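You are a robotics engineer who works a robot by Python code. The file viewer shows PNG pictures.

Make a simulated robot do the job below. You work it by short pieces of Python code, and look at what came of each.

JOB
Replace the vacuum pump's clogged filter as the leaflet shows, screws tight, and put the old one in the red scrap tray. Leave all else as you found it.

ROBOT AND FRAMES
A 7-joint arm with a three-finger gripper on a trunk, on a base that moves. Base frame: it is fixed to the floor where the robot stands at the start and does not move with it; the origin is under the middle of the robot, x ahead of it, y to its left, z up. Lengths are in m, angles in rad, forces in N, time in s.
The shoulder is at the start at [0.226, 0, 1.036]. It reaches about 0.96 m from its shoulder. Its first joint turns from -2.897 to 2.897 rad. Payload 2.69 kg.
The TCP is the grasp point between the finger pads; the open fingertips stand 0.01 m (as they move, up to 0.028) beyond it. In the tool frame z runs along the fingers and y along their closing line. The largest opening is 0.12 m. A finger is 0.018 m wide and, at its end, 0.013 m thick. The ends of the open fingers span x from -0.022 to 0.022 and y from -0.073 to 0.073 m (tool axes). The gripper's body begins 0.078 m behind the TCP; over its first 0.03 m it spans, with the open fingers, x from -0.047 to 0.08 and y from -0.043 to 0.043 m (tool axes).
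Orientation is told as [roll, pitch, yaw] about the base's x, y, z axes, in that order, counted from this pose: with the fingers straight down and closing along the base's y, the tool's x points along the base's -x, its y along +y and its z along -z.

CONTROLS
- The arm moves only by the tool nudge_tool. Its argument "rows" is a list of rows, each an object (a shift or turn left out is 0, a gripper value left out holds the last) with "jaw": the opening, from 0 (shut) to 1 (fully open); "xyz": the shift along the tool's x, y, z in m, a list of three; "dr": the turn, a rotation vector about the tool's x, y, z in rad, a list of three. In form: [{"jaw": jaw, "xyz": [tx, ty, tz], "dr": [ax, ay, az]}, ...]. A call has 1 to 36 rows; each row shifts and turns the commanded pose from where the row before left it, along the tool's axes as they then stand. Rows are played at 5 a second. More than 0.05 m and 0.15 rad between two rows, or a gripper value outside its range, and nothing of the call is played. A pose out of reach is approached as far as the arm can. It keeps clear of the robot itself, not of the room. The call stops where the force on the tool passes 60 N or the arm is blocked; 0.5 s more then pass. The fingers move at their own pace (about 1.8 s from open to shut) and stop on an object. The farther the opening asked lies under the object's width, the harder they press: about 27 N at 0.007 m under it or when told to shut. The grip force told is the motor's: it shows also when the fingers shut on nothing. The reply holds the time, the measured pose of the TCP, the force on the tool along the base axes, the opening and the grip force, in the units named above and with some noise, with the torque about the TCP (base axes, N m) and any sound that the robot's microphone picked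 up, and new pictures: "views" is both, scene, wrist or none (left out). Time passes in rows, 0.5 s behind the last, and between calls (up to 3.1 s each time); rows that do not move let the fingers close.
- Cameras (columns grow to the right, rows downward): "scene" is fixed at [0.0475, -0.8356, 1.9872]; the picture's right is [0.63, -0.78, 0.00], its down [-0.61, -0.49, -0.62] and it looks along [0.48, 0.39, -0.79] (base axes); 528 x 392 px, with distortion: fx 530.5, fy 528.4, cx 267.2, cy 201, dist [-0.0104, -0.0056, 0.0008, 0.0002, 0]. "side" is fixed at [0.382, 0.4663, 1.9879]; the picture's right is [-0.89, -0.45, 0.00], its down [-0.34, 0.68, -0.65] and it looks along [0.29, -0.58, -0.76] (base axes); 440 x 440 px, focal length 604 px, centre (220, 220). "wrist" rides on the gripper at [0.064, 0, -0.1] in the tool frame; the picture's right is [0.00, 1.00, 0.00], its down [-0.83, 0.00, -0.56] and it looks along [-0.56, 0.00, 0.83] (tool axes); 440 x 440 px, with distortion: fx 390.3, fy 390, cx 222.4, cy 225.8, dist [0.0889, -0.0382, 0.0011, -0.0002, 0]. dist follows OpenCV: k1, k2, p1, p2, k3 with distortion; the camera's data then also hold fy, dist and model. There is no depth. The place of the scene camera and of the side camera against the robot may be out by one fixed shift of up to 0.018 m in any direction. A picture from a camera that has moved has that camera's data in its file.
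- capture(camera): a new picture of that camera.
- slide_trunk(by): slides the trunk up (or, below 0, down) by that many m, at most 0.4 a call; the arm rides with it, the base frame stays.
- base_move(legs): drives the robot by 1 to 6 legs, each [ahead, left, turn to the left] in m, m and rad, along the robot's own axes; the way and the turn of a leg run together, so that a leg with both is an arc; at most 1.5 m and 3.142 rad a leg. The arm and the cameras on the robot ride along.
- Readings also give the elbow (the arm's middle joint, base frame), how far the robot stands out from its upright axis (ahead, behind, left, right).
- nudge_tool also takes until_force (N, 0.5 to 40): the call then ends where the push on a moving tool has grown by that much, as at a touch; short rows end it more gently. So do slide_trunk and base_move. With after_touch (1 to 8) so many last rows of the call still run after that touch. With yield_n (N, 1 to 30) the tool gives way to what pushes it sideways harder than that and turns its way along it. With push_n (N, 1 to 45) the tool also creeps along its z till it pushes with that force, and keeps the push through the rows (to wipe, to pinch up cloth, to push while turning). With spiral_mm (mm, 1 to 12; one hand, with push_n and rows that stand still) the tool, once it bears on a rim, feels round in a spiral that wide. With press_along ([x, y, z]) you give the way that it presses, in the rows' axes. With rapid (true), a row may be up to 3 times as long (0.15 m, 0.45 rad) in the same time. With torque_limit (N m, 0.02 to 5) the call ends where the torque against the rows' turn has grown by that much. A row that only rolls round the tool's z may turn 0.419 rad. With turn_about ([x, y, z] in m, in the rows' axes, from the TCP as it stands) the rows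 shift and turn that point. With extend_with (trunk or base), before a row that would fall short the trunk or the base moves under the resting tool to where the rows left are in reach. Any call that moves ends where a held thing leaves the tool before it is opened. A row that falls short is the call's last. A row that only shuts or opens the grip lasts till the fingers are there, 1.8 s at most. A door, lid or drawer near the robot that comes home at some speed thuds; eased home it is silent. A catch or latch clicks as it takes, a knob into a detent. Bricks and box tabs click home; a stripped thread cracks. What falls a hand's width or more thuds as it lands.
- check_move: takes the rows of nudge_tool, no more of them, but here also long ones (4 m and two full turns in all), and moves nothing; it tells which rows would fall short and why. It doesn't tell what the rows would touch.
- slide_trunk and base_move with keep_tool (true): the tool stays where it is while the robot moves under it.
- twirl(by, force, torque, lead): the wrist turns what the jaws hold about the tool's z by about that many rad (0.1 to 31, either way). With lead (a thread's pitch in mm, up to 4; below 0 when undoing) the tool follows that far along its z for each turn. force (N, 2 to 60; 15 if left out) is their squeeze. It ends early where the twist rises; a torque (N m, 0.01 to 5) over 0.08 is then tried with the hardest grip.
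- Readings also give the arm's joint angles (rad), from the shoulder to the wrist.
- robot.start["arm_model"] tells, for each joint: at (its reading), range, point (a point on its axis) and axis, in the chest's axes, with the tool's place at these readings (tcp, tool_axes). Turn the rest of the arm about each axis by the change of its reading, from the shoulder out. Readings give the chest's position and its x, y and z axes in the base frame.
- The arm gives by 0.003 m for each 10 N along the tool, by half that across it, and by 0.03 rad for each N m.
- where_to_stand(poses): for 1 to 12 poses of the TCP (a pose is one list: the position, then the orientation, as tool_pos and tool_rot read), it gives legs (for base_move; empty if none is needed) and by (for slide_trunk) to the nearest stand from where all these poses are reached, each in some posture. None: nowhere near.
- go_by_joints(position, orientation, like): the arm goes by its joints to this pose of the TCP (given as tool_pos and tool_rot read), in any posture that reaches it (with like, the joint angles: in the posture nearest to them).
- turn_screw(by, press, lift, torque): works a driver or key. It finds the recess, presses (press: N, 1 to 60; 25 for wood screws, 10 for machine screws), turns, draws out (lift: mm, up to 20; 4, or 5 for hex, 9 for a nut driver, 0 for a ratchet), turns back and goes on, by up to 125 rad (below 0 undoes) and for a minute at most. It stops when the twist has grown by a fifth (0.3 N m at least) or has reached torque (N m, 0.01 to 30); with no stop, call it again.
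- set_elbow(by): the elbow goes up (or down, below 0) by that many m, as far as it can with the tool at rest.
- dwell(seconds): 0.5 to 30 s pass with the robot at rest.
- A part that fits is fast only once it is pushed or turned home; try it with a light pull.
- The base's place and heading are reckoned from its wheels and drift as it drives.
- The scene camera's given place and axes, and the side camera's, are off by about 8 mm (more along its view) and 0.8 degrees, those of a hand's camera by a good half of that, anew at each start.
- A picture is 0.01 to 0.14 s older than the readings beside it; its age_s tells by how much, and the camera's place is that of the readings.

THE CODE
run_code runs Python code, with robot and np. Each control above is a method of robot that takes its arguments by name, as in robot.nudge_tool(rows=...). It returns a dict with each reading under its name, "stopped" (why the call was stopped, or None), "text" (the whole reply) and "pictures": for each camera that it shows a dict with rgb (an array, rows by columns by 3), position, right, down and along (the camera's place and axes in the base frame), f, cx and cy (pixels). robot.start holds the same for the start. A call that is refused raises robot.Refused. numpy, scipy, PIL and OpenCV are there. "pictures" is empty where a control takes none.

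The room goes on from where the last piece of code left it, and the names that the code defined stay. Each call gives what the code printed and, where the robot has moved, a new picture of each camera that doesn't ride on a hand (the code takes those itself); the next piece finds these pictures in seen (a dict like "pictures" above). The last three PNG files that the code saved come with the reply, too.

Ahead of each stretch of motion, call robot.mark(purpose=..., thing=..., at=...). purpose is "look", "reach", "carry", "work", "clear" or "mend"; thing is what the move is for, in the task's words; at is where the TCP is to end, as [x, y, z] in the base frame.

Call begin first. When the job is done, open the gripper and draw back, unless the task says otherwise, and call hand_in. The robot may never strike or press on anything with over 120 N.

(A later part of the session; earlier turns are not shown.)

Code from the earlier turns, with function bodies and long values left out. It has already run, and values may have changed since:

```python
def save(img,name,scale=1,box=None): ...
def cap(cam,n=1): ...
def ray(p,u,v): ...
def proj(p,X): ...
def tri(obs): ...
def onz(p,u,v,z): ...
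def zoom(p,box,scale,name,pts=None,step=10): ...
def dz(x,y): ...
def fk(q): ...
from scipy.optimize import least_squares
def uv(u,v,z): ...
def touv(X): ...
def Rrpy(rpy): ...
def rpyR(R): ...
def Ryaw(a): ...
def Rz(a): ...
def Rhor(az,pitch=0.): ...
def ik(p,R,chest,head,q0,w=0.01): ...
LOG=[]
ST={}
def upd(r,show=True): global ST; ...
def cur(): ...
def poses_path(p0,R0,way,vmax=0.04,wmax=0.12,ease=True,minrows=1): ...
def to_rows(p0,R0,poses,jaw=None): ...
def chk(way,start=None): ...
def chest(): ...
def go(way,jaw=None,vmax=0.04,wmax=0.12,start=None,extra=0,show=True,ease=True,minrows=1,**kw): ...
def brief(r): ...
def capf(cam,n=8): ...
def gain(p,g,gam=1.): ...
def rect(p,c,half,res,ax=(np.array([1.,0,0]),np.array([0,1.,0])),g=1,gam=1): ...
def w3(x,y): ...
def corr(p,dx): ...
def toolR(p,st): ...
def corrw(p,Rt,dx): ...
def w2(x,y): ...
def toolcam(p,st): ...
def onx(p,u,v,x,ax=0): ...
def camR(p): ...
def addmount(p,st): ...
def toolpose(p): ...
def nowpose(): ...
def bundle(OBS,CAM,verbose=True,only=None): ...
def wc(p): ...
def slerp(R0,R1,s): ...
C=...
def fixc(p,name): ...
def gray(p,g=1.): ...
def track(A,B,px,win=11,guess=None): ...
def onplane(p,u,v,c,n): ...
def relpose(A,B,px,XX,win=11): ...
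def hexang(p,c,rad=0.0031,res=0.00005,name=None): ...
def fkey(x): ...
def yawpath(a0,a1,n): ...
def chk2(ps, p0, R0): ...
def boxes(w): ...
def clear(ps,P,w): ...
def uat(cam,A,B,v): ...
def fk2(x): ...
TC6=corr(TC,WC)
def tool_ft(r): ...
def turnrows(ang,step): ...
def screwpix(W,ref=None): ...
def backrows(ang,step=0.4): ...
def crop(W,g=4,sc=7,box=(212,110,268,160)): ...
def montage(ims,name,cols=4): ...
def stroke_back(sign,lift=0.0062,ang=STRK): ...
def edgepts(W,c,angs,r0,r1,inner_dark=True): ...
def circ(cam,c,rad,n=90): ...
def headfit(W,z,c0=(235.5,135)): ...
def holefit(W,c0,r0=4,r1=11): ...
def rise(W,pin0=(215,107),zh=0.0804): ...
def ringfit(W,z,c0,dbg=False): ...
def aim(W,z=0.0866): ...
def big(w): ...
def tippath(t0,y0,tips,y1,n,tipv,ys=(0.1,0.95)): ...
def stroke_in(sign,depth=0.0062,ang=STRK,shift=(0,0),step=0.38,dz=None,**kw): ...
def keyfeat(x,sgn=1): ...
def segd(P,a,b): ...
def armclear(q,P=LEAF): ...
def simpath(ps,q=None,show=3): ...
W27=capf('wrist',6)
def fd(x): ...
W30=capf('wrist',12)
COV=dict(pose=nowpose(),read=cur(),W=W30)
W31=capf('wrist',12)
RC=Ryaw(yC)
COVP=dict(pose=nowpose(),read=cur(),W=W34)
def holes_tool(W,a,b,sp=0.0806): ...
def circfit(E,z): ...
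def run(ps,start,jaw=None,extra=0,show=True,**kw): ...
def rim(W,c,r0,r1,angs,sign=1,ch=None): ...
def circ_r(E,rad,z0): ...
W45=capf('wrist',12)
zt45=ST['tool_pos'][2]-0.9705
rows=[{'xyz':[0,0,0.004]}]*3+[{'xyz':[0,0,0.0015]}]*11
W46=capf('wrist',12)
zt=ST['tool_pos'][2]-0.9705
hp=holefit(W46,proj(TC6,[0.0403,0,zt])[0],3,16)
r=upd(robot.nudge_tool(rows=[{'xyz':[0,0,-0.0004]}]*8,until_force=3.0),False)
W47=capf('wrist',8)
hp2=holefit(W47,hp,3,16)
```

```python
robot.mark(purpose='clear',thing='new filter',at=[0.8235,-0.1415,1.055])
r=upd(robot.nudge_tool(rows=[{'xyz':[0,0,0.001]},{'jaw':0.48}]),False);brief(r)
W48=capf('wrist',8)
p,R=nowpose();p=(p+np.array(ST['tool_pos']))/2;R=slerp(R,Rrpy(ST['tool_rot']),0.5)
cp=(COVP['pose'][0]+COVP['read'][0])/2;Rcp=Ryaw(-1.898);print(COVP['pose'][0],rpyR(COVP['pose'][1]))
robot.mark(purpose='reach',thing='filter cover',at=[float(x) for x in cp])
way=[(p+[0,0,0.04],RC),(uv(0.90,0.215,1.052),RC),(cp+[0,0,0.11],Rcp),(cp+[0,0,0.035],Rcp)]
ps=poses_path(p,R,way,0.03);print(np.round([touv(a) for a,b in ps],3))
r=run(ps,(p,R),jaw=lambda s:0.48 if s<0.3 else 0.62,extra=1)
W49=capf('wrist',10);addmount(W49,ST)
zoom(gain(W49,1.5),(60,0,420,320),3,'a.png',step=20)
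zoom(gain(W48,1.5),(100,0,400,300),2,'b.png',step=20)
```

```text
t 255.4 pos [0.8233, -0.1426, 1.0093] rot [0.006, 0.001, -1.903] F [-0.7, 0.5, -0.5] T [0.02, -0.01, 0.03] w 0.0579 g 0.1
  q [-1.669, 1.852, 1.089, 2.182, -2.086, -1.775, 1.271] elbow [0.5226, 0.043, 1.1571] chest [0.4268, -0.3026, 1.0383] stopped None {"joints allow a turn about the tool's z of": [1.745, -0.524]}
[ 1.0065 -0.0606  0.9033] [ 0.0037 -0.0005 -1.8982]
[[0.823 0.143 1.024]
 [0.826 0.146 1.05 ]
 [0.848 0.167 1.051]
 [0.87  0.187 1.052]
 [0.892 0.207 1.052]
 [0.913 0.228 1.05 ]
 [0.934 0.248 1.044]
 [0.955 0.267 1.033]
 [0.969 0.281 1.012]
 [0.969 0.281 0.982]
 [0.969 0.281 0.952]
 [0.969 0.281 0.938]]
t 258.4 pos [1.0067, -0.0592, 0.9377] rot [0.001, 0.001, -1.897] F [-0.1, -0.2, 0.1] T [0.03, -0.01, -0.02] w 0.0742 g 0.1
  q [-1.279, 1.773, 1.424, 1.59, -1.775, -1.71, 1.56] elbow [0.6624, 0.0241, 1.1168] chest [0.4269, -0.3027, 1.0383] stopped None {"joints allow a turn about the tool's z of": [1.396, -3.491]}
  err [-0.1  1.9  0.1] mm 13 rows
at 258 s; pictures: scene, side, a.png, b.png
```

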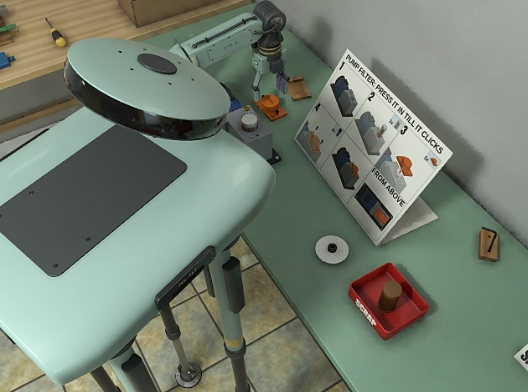

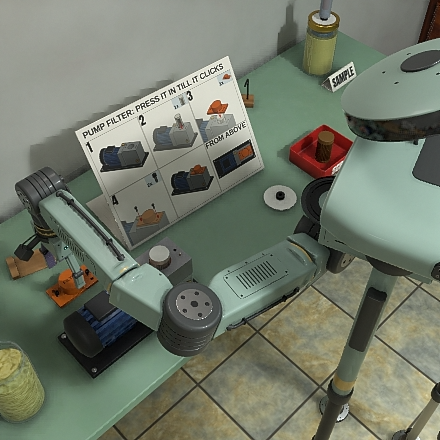

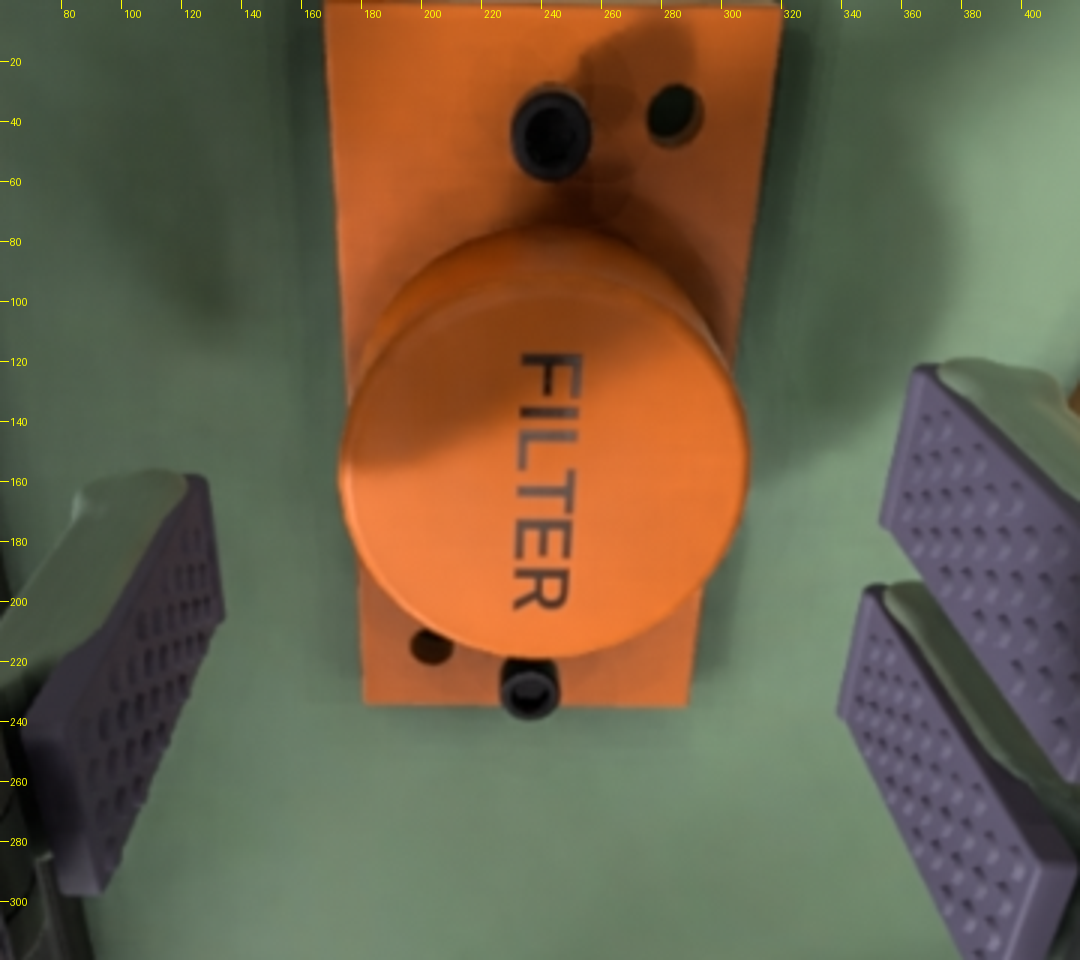

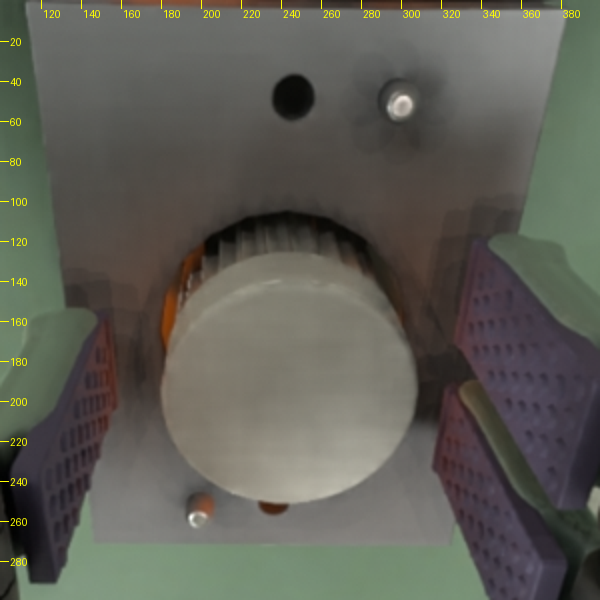

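```python
CORN=np.array([[.052,-.028,0],[.052,.028,0],[-.052,-.028,0],[-.052,.028,0]])
def coverfit(px,z0=0.04):
    def f(x): return (proj(TC6,CORN@Rz(x[3]).T+x[:3])-np.array(px)).ravel()
    s=least_squares(f,[0,0,z0,0],x_scale=1e-3);return s.x,np.abs(s.fun).max().round(2)
c30,e=coverfit([(149.7,3.5),(347,5),(171.7,279.3),(301,280.7)]);print(c30,e)
c49,e=coverfit([(167.7,0.5),(320,2),(180.3,234),(288.3,235)]);print(c49,e)
d=c49[:3]-c30[:3];print(d)
rows=[{'xyz':[float(d[0]),float(d[1]),float(d[2]*.4)],'dr':[0,0,float(c49[3]-c30[3])]},{'xyz':[0,0,float(d[2]*.4)]},{'xyz':[0,0,float(d[2]*.2)],'jaw':0.56},{}]
r=upd(robot.nudge_tool(rows=rows),False);brief(r)
W50=capf('wrist',10);addmount(W50,ST)
t=track(W30,W50,[(247,165),(243,250),(300,51)],win=25);print(t)
zoom(gain(W50,1.5),(100,0,400,300),3,'a.png',step=20,pts=[(149.7,3.5),(347,5),(171.7,279.3),(301,280.7)])
```

```text
[ 0.0001  0.0003  0.0326 -0.0037] 0.6
[-0.0021  0.0008  0.0705 -0.0008] 0.63
[-0.0021  0.0005  0.0379]
t 259.4 pos [1.0058, -0.0625, 0.9004] rot [-0.001, 0.001, -1.897] F [-1.2, 0.3, 0.5] T [0.02, -0.03, 0.0] w 0.0668 g 0.0
  q [-1.286, 1.733, 1.473, 1.63, -1.738, -1.66, 1.541] elbow [0.6583, 0.0258, 1.0982] chest [0.4255, -0.3028, 1.0369] stopped None {"joints allow a turn about the tool's z of": [1.396, -4.538]}
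[[249.0319 160.3198   0.0534]
 [244.6195 246.3148   0.0167]
 [285.7962  56.2366   1.3674]]
at 259 s; pictures: scene, side, a.png
```

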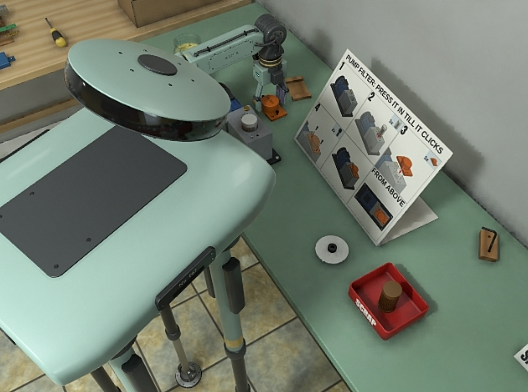

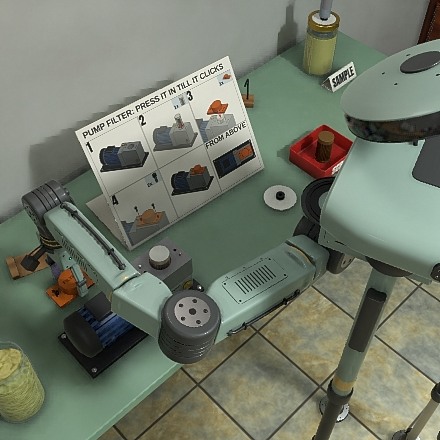

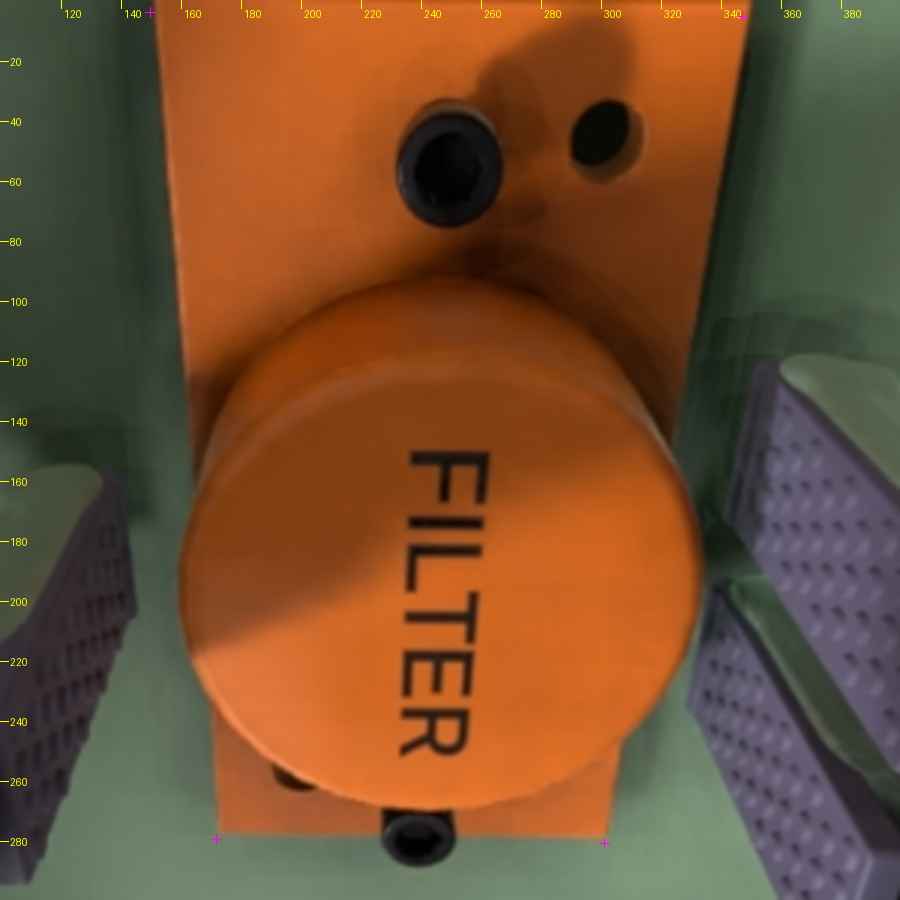

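```python
import inspect
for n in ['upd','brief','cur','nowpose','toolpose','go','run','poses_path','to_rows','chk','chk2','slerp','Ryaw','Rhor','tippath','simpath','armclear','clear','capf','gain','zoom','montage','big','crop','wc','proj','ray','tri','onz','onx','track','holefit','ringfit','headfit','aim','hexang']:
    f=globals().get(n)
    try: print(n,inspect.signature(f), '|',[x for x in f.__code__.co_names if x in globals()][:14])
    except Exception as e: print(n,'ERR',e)
print(cur()); print(nowpose()); print(ST['text'])
```

```text
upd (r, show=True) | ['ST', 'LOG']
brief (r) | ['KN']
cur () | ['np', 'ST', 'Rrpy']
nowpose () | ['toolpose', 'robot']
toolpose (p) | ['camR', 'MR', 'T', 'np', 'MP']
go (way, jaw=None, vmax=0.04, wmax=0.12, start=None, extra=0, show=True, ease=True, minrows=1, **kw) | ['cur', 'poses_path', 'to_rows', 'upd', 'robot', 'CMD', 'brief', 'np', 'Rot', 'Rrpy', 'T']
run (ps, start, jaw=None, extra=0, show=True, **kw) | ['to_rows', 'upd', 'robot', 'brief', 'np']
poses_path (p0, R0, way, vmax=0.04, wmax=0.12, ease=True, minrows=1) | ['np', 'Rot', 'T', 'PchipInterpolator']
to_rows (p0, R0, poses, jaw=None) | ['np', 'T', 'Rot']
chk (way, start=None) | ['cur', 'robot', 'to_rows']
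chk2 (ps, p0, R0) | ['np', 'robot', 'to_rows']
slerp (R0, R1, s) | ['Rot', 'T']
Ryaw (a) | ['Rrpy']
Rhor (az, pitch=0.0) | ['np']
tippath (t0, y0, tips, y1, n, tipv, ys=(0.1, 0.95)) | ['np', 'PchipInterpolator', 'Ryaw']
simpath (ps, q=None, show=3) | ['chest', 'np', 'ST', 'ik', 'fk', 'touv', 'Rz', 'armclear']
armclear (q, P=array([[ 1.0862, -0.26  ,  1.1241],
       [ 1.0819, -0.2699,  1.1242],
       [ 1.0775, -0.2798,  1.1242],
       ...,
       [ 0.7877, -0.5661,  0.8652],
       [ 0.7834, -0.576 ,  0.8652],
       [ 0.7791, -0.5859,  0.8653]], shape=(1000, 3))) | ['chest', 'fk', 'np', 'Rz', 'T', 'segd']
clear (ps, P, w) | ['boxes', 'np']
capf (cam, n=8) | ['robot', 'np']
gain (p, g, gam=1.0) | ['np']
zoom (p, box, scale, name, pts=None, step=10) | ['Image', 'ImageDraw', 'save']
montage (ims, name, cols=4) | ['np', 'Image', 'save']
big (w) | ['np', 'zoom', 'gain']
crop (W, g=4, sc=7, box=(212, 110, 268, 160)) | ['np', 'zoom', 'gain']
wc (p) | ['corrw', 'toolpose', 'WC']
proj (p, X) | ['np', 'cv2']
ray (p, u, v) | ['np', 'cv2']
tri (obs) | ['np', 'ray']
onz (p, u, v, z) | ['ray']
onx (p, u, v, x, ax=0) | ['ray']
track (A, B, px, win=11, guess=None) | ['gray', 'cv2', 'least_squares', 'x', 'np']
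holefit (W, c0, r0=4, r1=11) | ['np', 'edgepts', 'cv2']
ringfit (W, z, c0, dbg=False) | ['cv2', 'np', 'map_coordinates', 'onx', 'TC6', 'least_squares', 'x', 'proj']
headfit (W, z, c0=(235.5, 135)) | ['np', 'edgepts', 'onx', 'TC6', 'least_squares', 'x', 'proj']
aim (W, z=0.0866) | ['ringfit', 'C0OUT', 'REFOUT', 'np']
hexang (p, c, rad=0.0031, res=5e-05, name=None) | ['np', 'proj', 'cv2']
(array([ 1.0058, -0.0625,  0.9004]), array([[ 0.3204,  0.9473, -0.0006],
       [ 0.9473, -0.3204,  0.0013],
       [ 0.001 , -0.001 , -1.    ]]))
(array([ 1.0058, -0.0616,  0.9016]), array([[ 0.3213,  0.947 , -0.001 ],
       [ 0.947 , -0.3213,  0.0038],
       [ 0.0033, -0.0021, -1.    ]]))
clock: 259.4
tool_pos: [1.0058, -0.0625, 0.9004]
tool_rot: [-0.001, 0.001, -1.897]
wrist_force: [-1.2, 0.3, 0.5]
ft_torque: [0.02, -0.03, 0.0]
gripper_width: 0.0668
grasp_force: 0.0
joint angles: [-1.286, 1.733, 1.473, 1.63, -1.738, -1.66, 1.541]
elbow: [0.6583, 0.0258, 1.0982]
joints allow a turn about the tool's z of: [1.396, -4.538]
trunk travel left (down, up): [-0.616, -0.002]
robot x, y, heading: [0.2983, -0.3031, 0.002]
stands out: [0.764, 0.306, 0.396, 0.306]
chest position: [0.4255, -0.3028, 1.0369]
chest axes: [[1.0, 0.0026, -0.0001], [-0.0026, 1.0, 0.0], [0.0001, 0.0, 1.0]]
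at 259 s; pictures: none, as the robot has not moved
```

```python
r=robot.nudge_tool(rows=[{'xyz':[0.0013,0.0005,0],'jaw':0.5},{'jaw':0.33},{}]); upd(r,show=False); print(r['text'])
W51=capf('wrist',8)
from PIL import Image
im=np.hstack([gain(W30,2.2)['rgb'] if isinstance(gain(W30,2.2),dict) else gain(W30,2.2), gain(W51,2.2)['rgb'] if isinstance(gain(W51,2.2),dict) else gain(W51,2.2)])
Image.fromarray(im).resize((1760,880),Image.BICUBIC).save('cmp.png')
for px in [(247,165),(243,250)]:
    print(px,track(W30,W51,px))
```

```text
clock: 260.4
tool_pos: [1.0071, -0.0624, 0.9005]
tool_rot: [-0.001, 0.001, -1.897]
wrist_force: [0.3, 0.0, -0.1]
mean force: [-0.22, 0.38, -0.24]
ft_torque: [-0.03, -0.01, -0.01]
gripper_width: 0.053
grasp_force: 26.7
joint angles: [-1.285, 1.733, 1.473, 1.625, -1.738, -1.66, 1.543]
elbow: [0.6583, 0.0258, 1.0982]
joints allow a turn about the tool's z of: [1.396, -4.538]
trunk travel left (down, up): [-0.616, -0.002]
robot x, y, heading: [0.2983, -0.3031, 0.002]
stands out: [0.757, 0.306, 0.396, 0.306]
chest position: [0.4255, -0.3028, 1.0369]
chest axes: [[1.0, 0.0026, 0.0], [-0.0026, 1.0, 0.0], [0.0, 0.0, 1.0]]
Traceback (most recent call last):
  File "code94", line 7, in <module>
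    print(px,track(W30,W51,px))
             ~~~~~^^^^^^^^^^^^
  File "code27", line 7, in track
    for i,(u,v) in enumerate(px):
          ^^^^^
TypeError: cannot unpack non-iterable int object
at 260 s; pictures: scene, side, cmp.png
```

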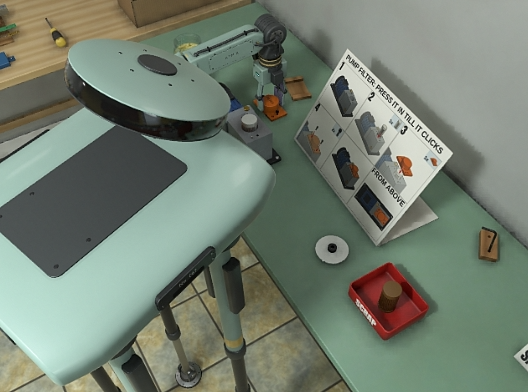

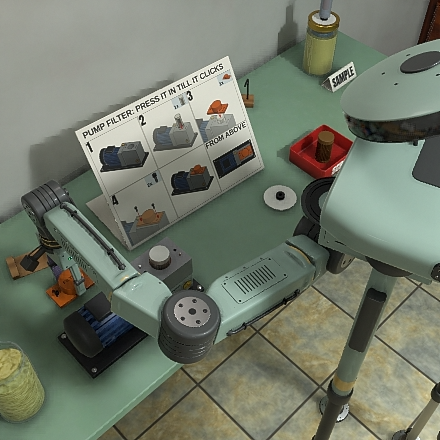

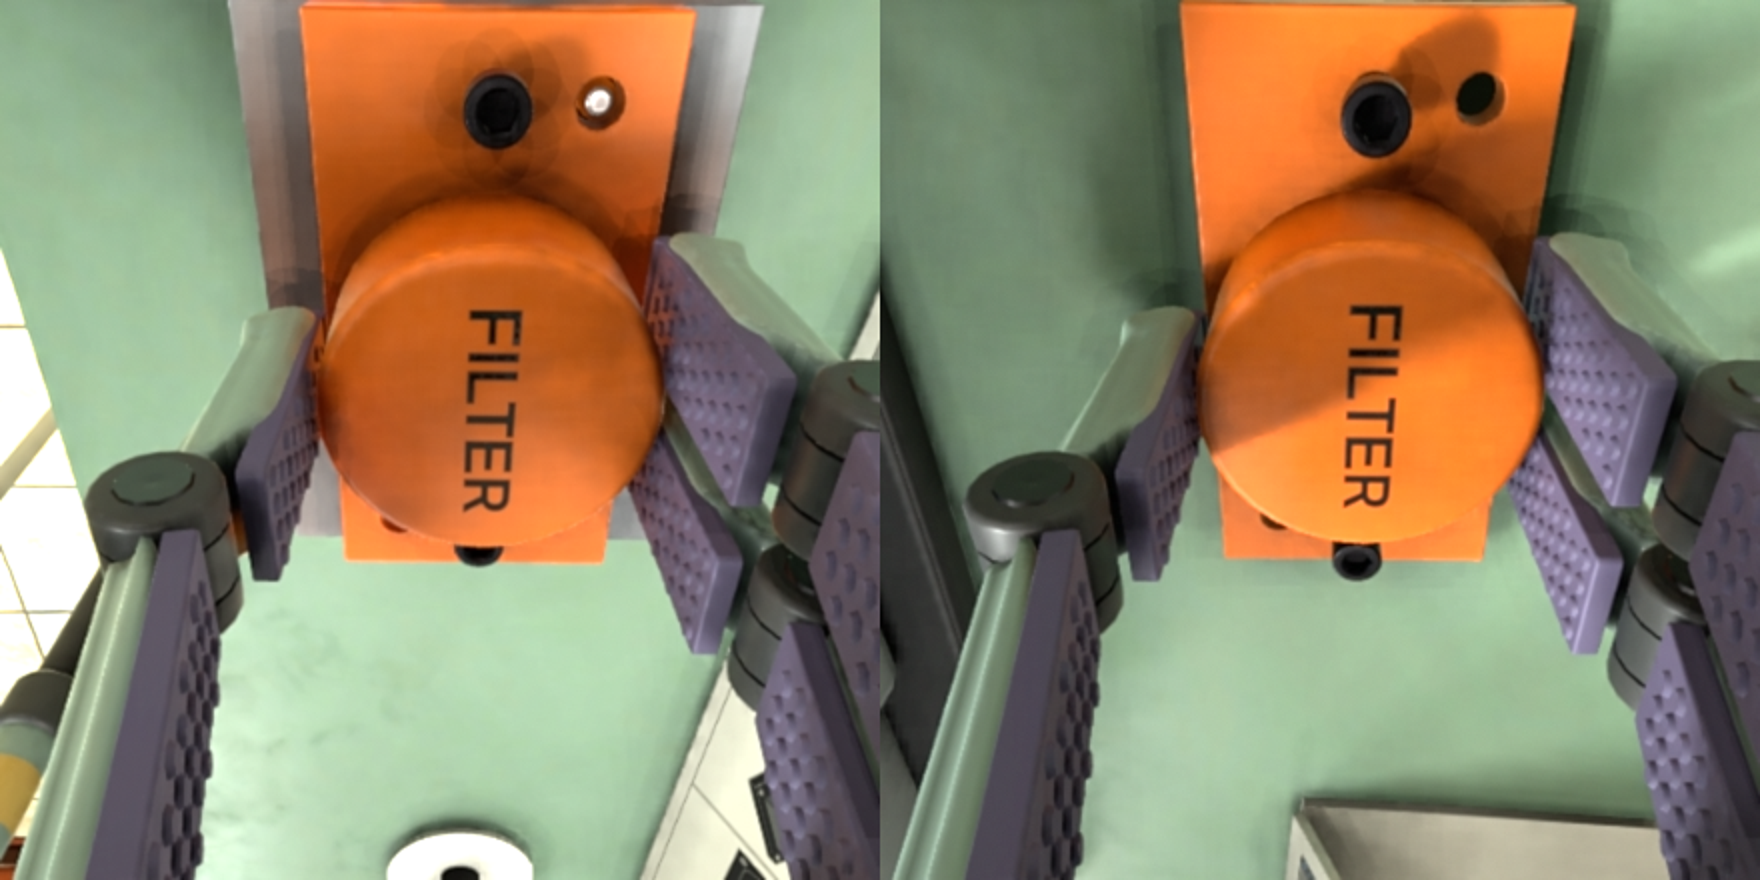

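```python
pts=[(247,165),(243,250),(246,190),(244,220)]
print(track(W30,W51,pts))
zoom(gain(W51,2.2),(140,0,360,70),6,'a.png')
zoom(gain(W30,2.2),(140,0,360,70),6,'b.png')
p0,R0=cur()
pc,Rc=COV['read']
print(touv(p0),touv(pc))
```

```text
[[247.2098 162.604    0.0076]
 [243.1235 248.0486   0.0071]
 [251.8587 187.7546   0.0232]
 [244.1934 218.0066   0.0089]]
[0.9696 0.2795 0.9005] [0.8225 0.1429 1.0122]
at 260 s; pictures: a.png, b.png
```

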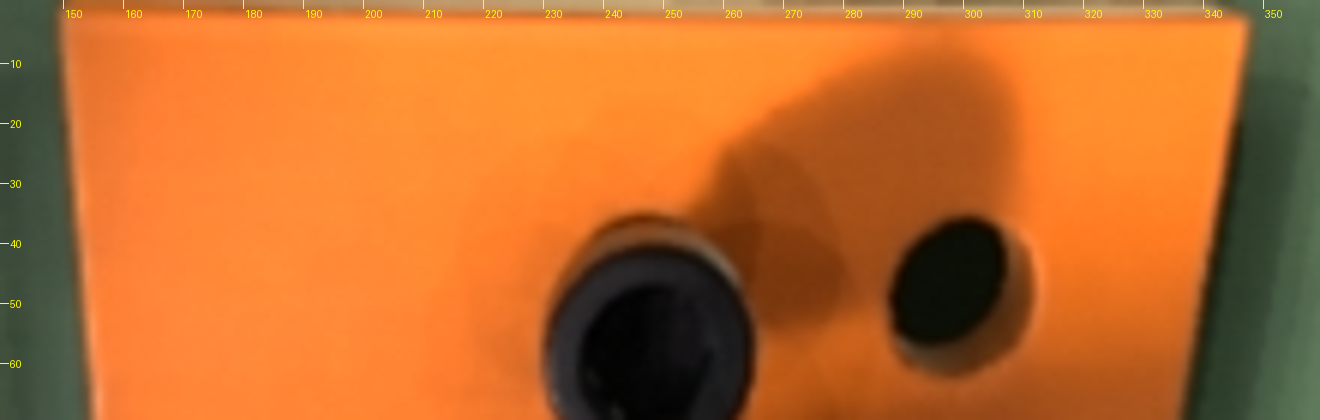

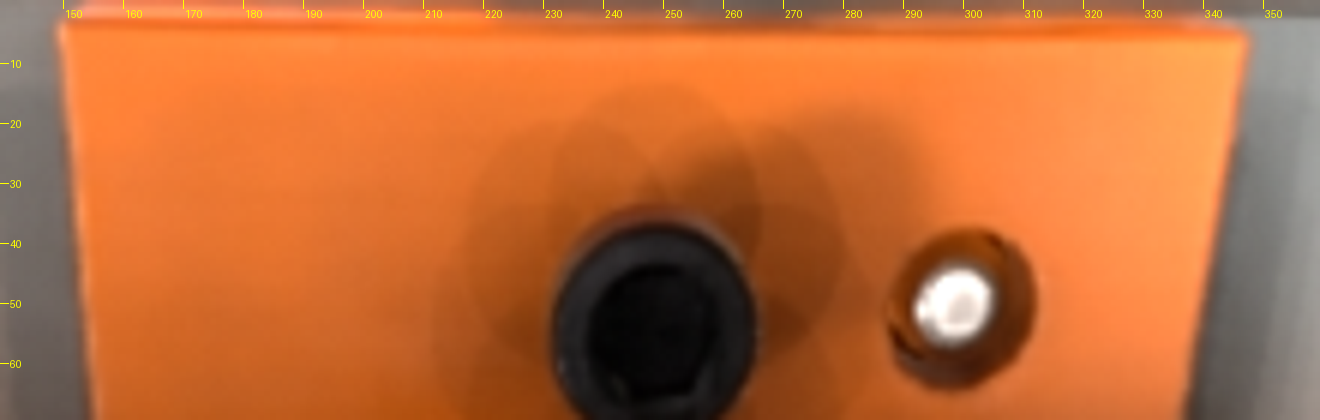

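```python
p0,R0=cur()
Rc=Ryaw(-1.905)
tgt=np.array([0.8227,-0.1416,1.0122])-0.0006*Rc[:,0]
way=[(p0+np.array([0,0,0.05]),R0),(uv(0.955,0.268,1.02),R0),(uv(0.90,0.215,1.063),slerp(R0,Rc,0.6)),(uv(0.838,0.157,1.066),Rc),(tgt+np.array([0,0,0.049]),Rc),(tgt+np.array([0,0,0.029]),Rc)]
ps=poses_path(p0,R0,way,vmax=0.025)
print(len(ps))
for p,R in ps: print(touv(p).round(4))
print(chk2(ps,p0,R0))
```

```text
15
[0.9696 0.2795 0.9126]
[0.9696 0.2795 0.9369]
[0.9691 0.2791 0.9612]
[0.9657 0.2764 0.9851]
[0.9596 0.2717 1.0081]
[0.95   0.2635 1.0287]
[0.9364 0.2505 1.0439]
[0.9211 0.2355 1.0553]
[0.9044 0.2193 1.0623]
[0.8869 0.2026 1.0641]
[0.8691 0.186  1.0652]
[0.8513 0.1695 1.0658]
[0.8336 0.1529 1.0657]
[0.8225 0.1423 1.0534]
[0.8225 0.1423 1.0412]
15 every row is in reach
None
at 260 s; pictures: scene, side
```

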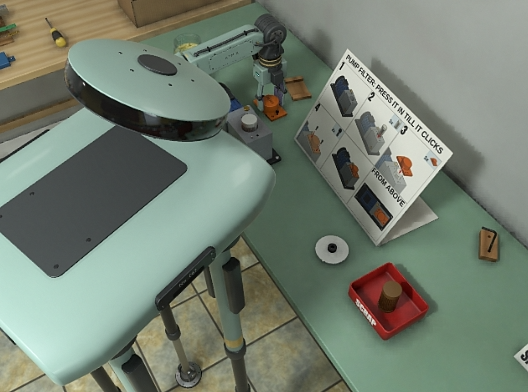

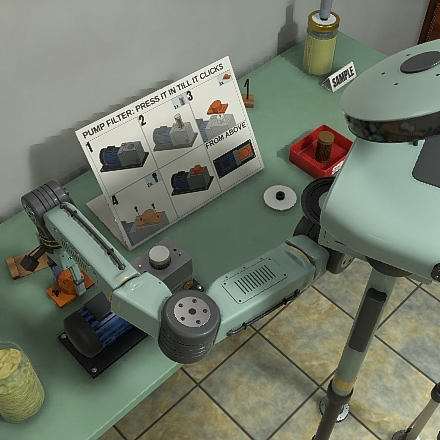

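```python
robot.mark(purpose='carry',thing='filter cover',at=[0.8225,-0.1422,1.0122])
ps=poses_path(p0,R0,way,vmax=0.021)
r=run(ps,(p0,R0),extra=1)
W52=capf('wrist',8)
im=np.hstack([gain(W31,2.2)['rgb'] if isinstance(gain(W31,2.2),dict) else gain(W31,2.2), gain(W52,2.2)['rgb'] if isinstance(gain(W52,2.2),dict) else gain(W52,2.2)])
Image.fromarray(im).resize((1760,880),Image.BICUBIC).save('cmp.png')
print(toolpose(W31),toolpose(W52))
```

```text
t 264.5 pos [0.8225, -0.1414, 1.0393] rot [-0.002, -0.001, -1.905] F [0.1, -0.4, -0.7] T [0.03, -0.02, -0.01] w 0.053 g 26.6
  q [-1.658, 1.89, 1.037, 2.122, -2.142, -1.822, 1.281] elbow [0.5261, 0.0326, 1.1662] chest [0.4259, -0.3022, 1.0375] stopped None {"joints allow a turn about the tool's z of": [1.745, -0.175]}
  err [-0.   0.8 -1.9] mm 19 rows
(array([ 0.8224, -0.141 ,  1.0392]), array([[ 0.3303,  0.9439, -0.0035],
       [ 0.9439, -0.3303,  0.0025],
       [ 0.0012, -0.0041, -1.    ]])) (array([ 0.8222, -0.1405,  1.039 ]), array([[ 0.3283,  0.9446, -0.0026],
       [ 0.9446, -0.3283,  0.0012],
       [ 0.0003, -0.0028, -1.    ]]))
at 264 s; pictures: scene, side, cmp.png
```

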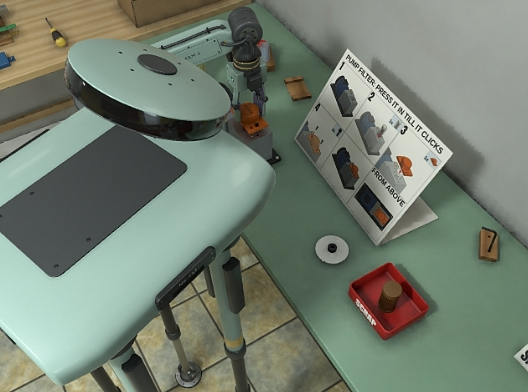

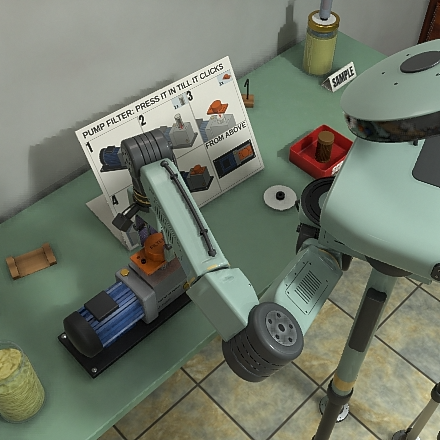

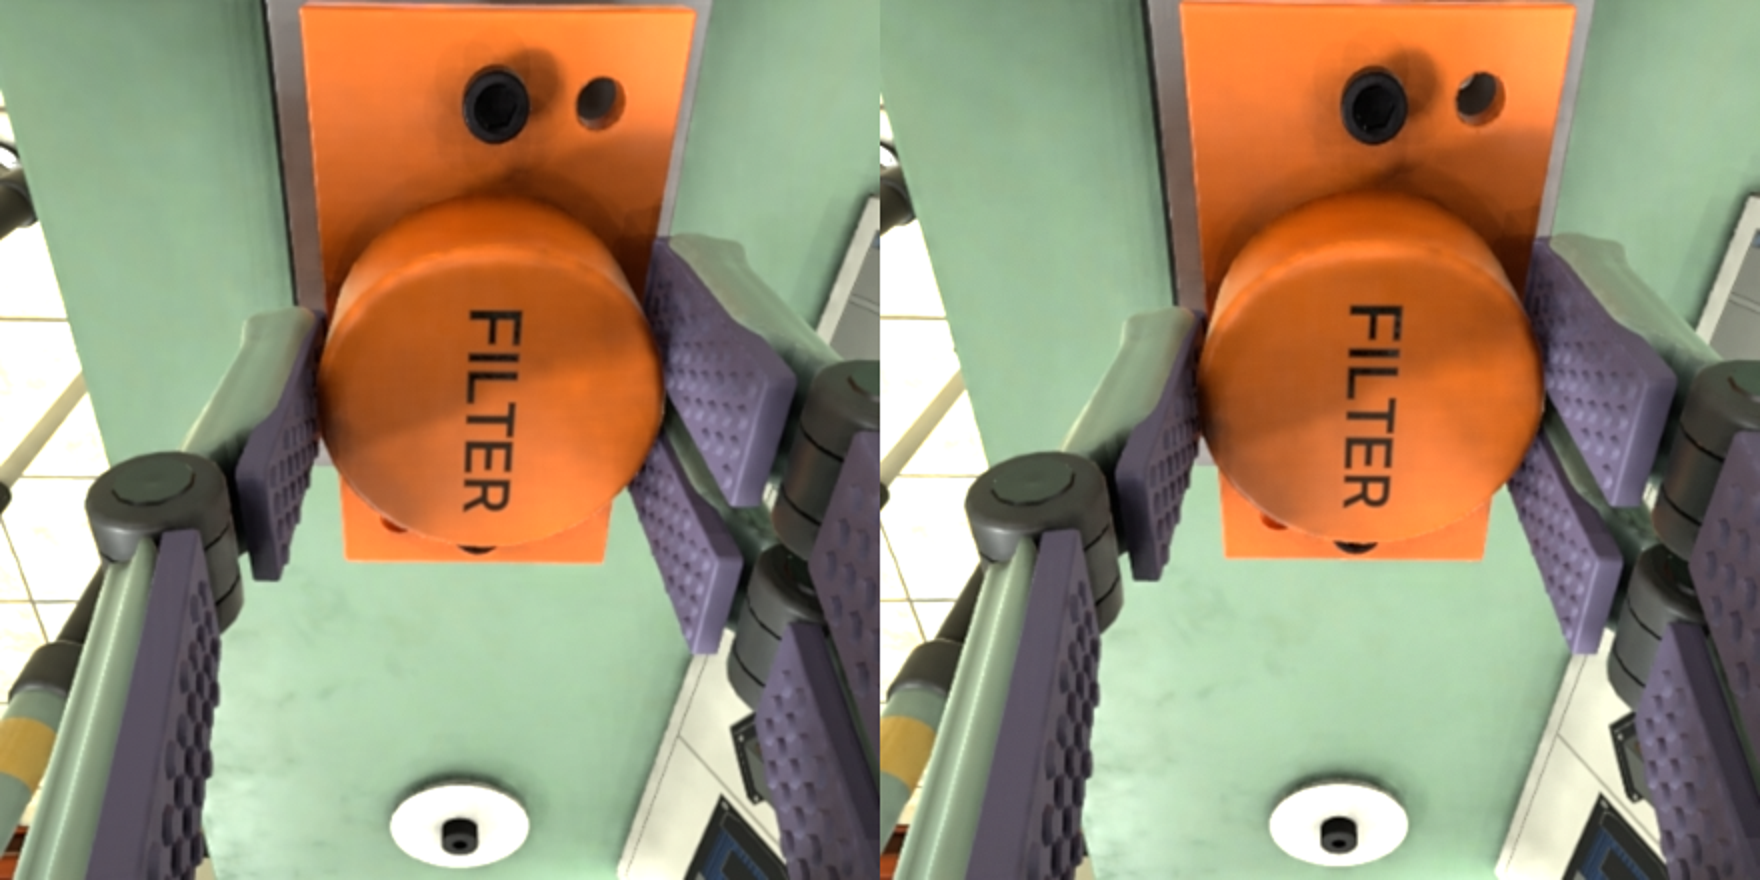

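```python
print(track(W31,W52,[(229,417),(151,231),(320,230),(135,20),(350,20),(141,100),(247,165),(243,250)]))
a=zoom(gain(W31,2.6),(135,200,185,250),10,'a.png'); 
b=zoom(gain(W52,2.6),(135,200,185,250),10,'b.png')
def edge_u(W,v,u0,u1):
    g=W['f32'][v-3:v+4,u0:u1].mean(0); d=np.abs(np.diff(g,axis=0)).sum(1); k=d.argmax(); w=d[max(k-2,0):k+3]; return u0+0.5+(w*np.arange(max(k-2,0),max(k-2,0)+len(w))).sum()/w.sum()
def edge_v(W,u,v0,v1):
    g=W['f32'][v0:v1,u-1:u+2].mean(1); d=np.abs(np.diff(g,axis=0)).sum(1); k=d.argmax(); w=d[max(k-2,0):k+3]; return v0+0.5+(w*np.arange(max(k-2,0),max(k-2,0)+len(w))).sum()/w.sum()
for W in (W31,W52):
    print([round(edge_u(W,v,a,b),2) for v,a,b in [(20,128,140),(100,134,147),(20,349,360),(90,338,350)]],[round(edge_v(W,u,225,240),2) for u in (161,163,165)])
```

```text
[[228.5491 416.4758   0.0129]
 [150.9678 231.0113   0.0071]
 [319.7047 228.7594   0.0534]
 [136.1029  26.4361   0.038 ]
 [351.0087  20.3659   0.0819]
 [140.8418  98.3543   0.0332]
 [247.1959 162.5958   0.0104]
 [243.08   248.0861   0.0029]]
[np.float64(134.37), np.float64(141.01), np.float64(351.58), np.float64(339.12)] [np.float64(232.55), np.float64(226.2), np.float64(232.16)]
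[np.float64(135.61), np.float64(140.84), np.float64(352.59), np.float64(339.27)] [np.float64(232.48), np.float64(232.36), np.float64(226.88)]
at 264 s; pictures: a.png, b.png
```

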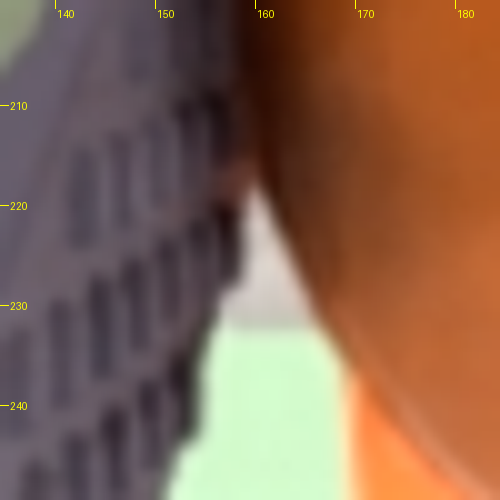

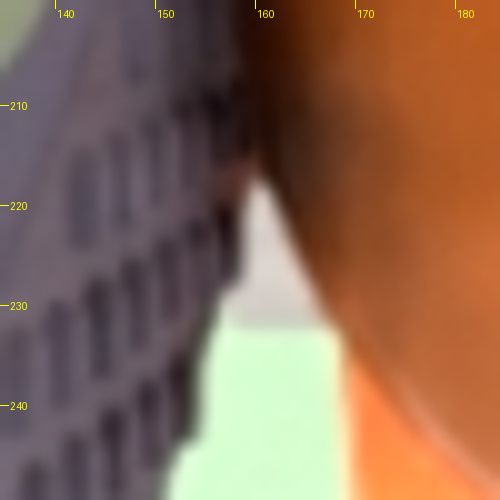

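```python
rows=[{'xyz':[-0.0006,0.0002,0.005]}]+[{'xyz':[0,0,0.005]}]*2+[{'xyz':[0,0,0.003]}]*2+[{'xyz':[0,0,0.0015]}]*6
r=robot.nudge_tool(rows=rows,until_force=4); upd(r,show=False); print(r['text'])
W53=capf('wrist',8)
im=np.hstack([gain(W30,2.2)['rgb'] if isinstance(gain(W30,2.2),dict) else gain(W30,2.2), gain(W53,2.2)['rgb'] if isinstance(gain(W53,2.2),dict) else gain(W53,2.2)])
Image.fromarray(im).resize((1760,880),Image.BICUBIC).save('cmp.png')
print(toolpose(W30)[0],toolpose(W53)[0])
```

```text
clock: 267.2
tool_pos: [0.8234, -0.1414, 1.0127]
tool_rot: [-0.002, -0.001, -1.905]
wrist_force: [0.5, -0.4, -0.8]
ft_torque: [0.0, 0.03, -0.01]
gripper_width: 0.053
grasp_force: 27.0
joint angles: [-1.662, 1.855, 1.084, 2.171, -2.093, -1.785, 1.271]
elbow: [0.5239, 0.0407, 1.154]
joints allow a turn about the tool's z of: [1.745, -0.524]
trunk travel left (down, up): [-0.616, -0.003]
robot x, y, heading: [0.2983, -0.3031, 0.002]
stands out: [0.575, 0.306, 0.418, 0.306]
chest position: [0.4264, -0.3026, 1.0388]
chest axes: [[1.0, 0.0026, 0.0], [-0.0026, 1.0, 0.0], [0.0, 0.0, 1.0]]
stopped in row 11: the force on the tool changed by as much as was asked; the commanded pose now lies on the row's line, as far along as the tool got
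[ 0.823  -0.1406  1.0115] [ 0.8224 -0.1411  1.0137]
at 267 s; pictures: scene, side, cmp.png
```

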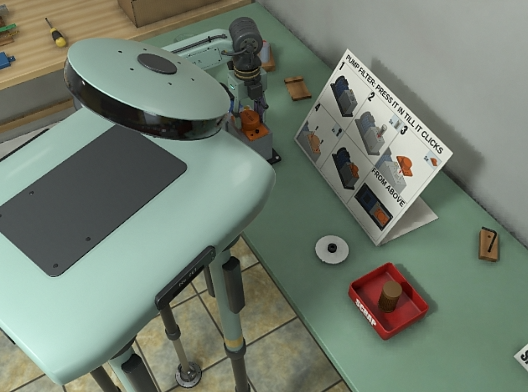

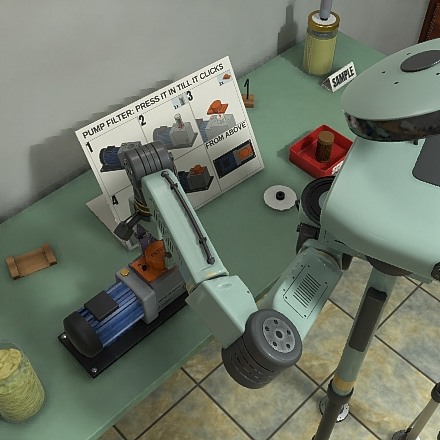

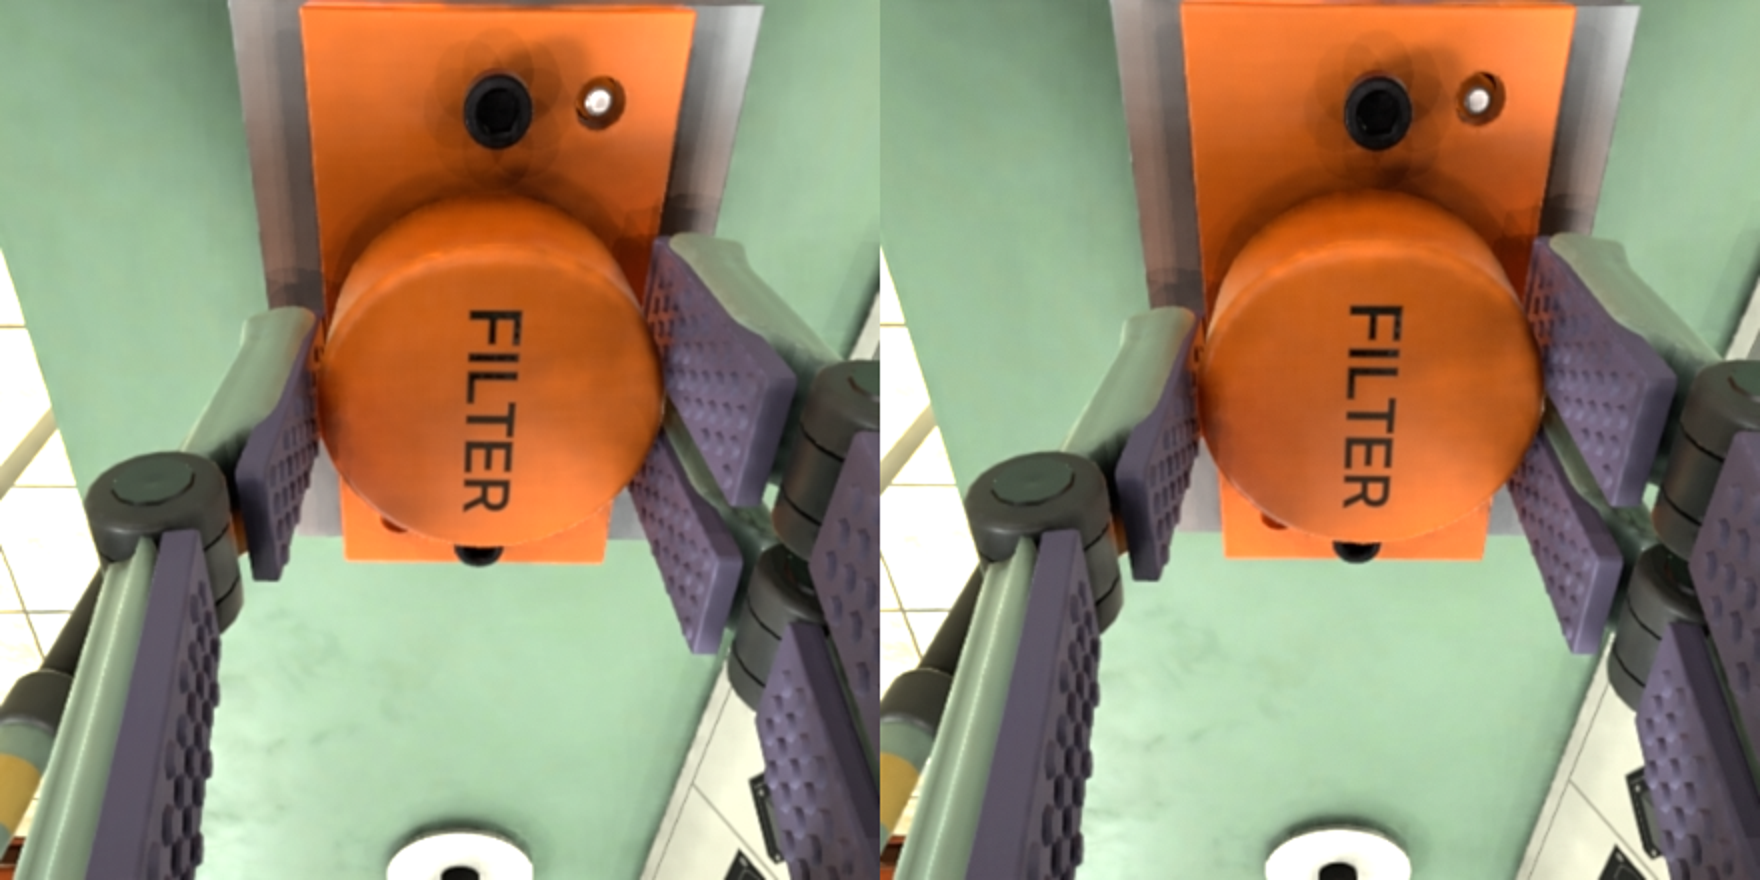

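```python
S1=capf('scene',8); D1=capf('side',8)
zoom(gain(S1,1.3),(455,205,525,275),10,'a.png'); zoom(gain(D1,1.3),(220,60,290,130),10,'b.png')
print('bottle',touv(onz(C['D'],320,68,0.86)),'sign',touv(onz(C['D'],325,92,0.86)),touv(onz(C['D'],352,80,0.86)))
print([ (round(l['clock'],1),np.round(l['tool_pos'],3),l['tool_rot'][2],np.round(l['joint angles'],2),l['elbow']) for l in LOG if isinstance(l,dict) and l.get('tool_pos',[0,0,0])[1]<-0.7][:8] if isinstance(LOG[0],dict) else LOG[0])
Image.fromarray(gain(W27,2.2)['rgb'] if isinstance(gain(W27,2.2),dict) else gain(W27,2.2)).resize((880,880),Image.BICUBIC).save('c.png')
```

```text
bottle [ 1.1119 -0.729   0.86  ] sign [ 1.0261 -0.6502  0.86  ] [ 1.0073 -0.7533  0.86  ]
[(194.4, array([ 0.841, -0.796,  1.024]), -1.39, array([ 0.33,  1.98,  1.51,  1.25, -1.94, -1.75, -0.24]), [0.826, -0.4422, 1.1813]), (195.2, array([ 0.841, -0.796,  1.026]), -1.391, array([ 0.35,  2.15,  1.76,  1.25, -2.18, -1.6 , -0.15]), [0.8004, -0.4366, 1.2298]), (196.4, array([ 0.932, -0.798,  0.987]), -1.39, array([ 0.38,  1.95,  1.68,  0.98, -1.95, -1.7 ,  0.03]), [0.8276, -0.4571, 1.1679]), (197.5, array([ 0.931, -0.798,  0.987]), -1.389, array([ 0.45,  2.15,  2.13,  0.99, -2.35, -1.51,  0.15]), [0.7939, -0.4655, 1.2203]), (198.6, array([ 0.933, -0.797,  0.962]), -1.39, array([ 0.36,  2.11,  2.01,  1.1 , -2.25, -1.43,  0.08]), [0.8114, -0.442, 1.2071]), (200.6, array([ 0.931, -0.797,  0.958]), -1.392, array([ 0.32,  2.03,  1.86,  1.12, -2.1 , -1.48,  0.03]), [0.8234, -0.4373, 1.1866]), (201.4, array([ 0.931, -0.797,  0.959]), -1.392, array([ 0.38,  2.14,  2.08,  1.12, -2.31, -1.39,  0.1 ]), [0.8027, -0.4441, 1.2179]), (203.2, array([ 0.932, -0.798,  0.943]), -1.392, array([ 0.32,  2.01,  1.87,  1.14, -2.1 , -1.46,  0.02]), [0.8292, -0.4377, 1.183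])]
at 267 s; pictures: a.png, b.png, c.png
```

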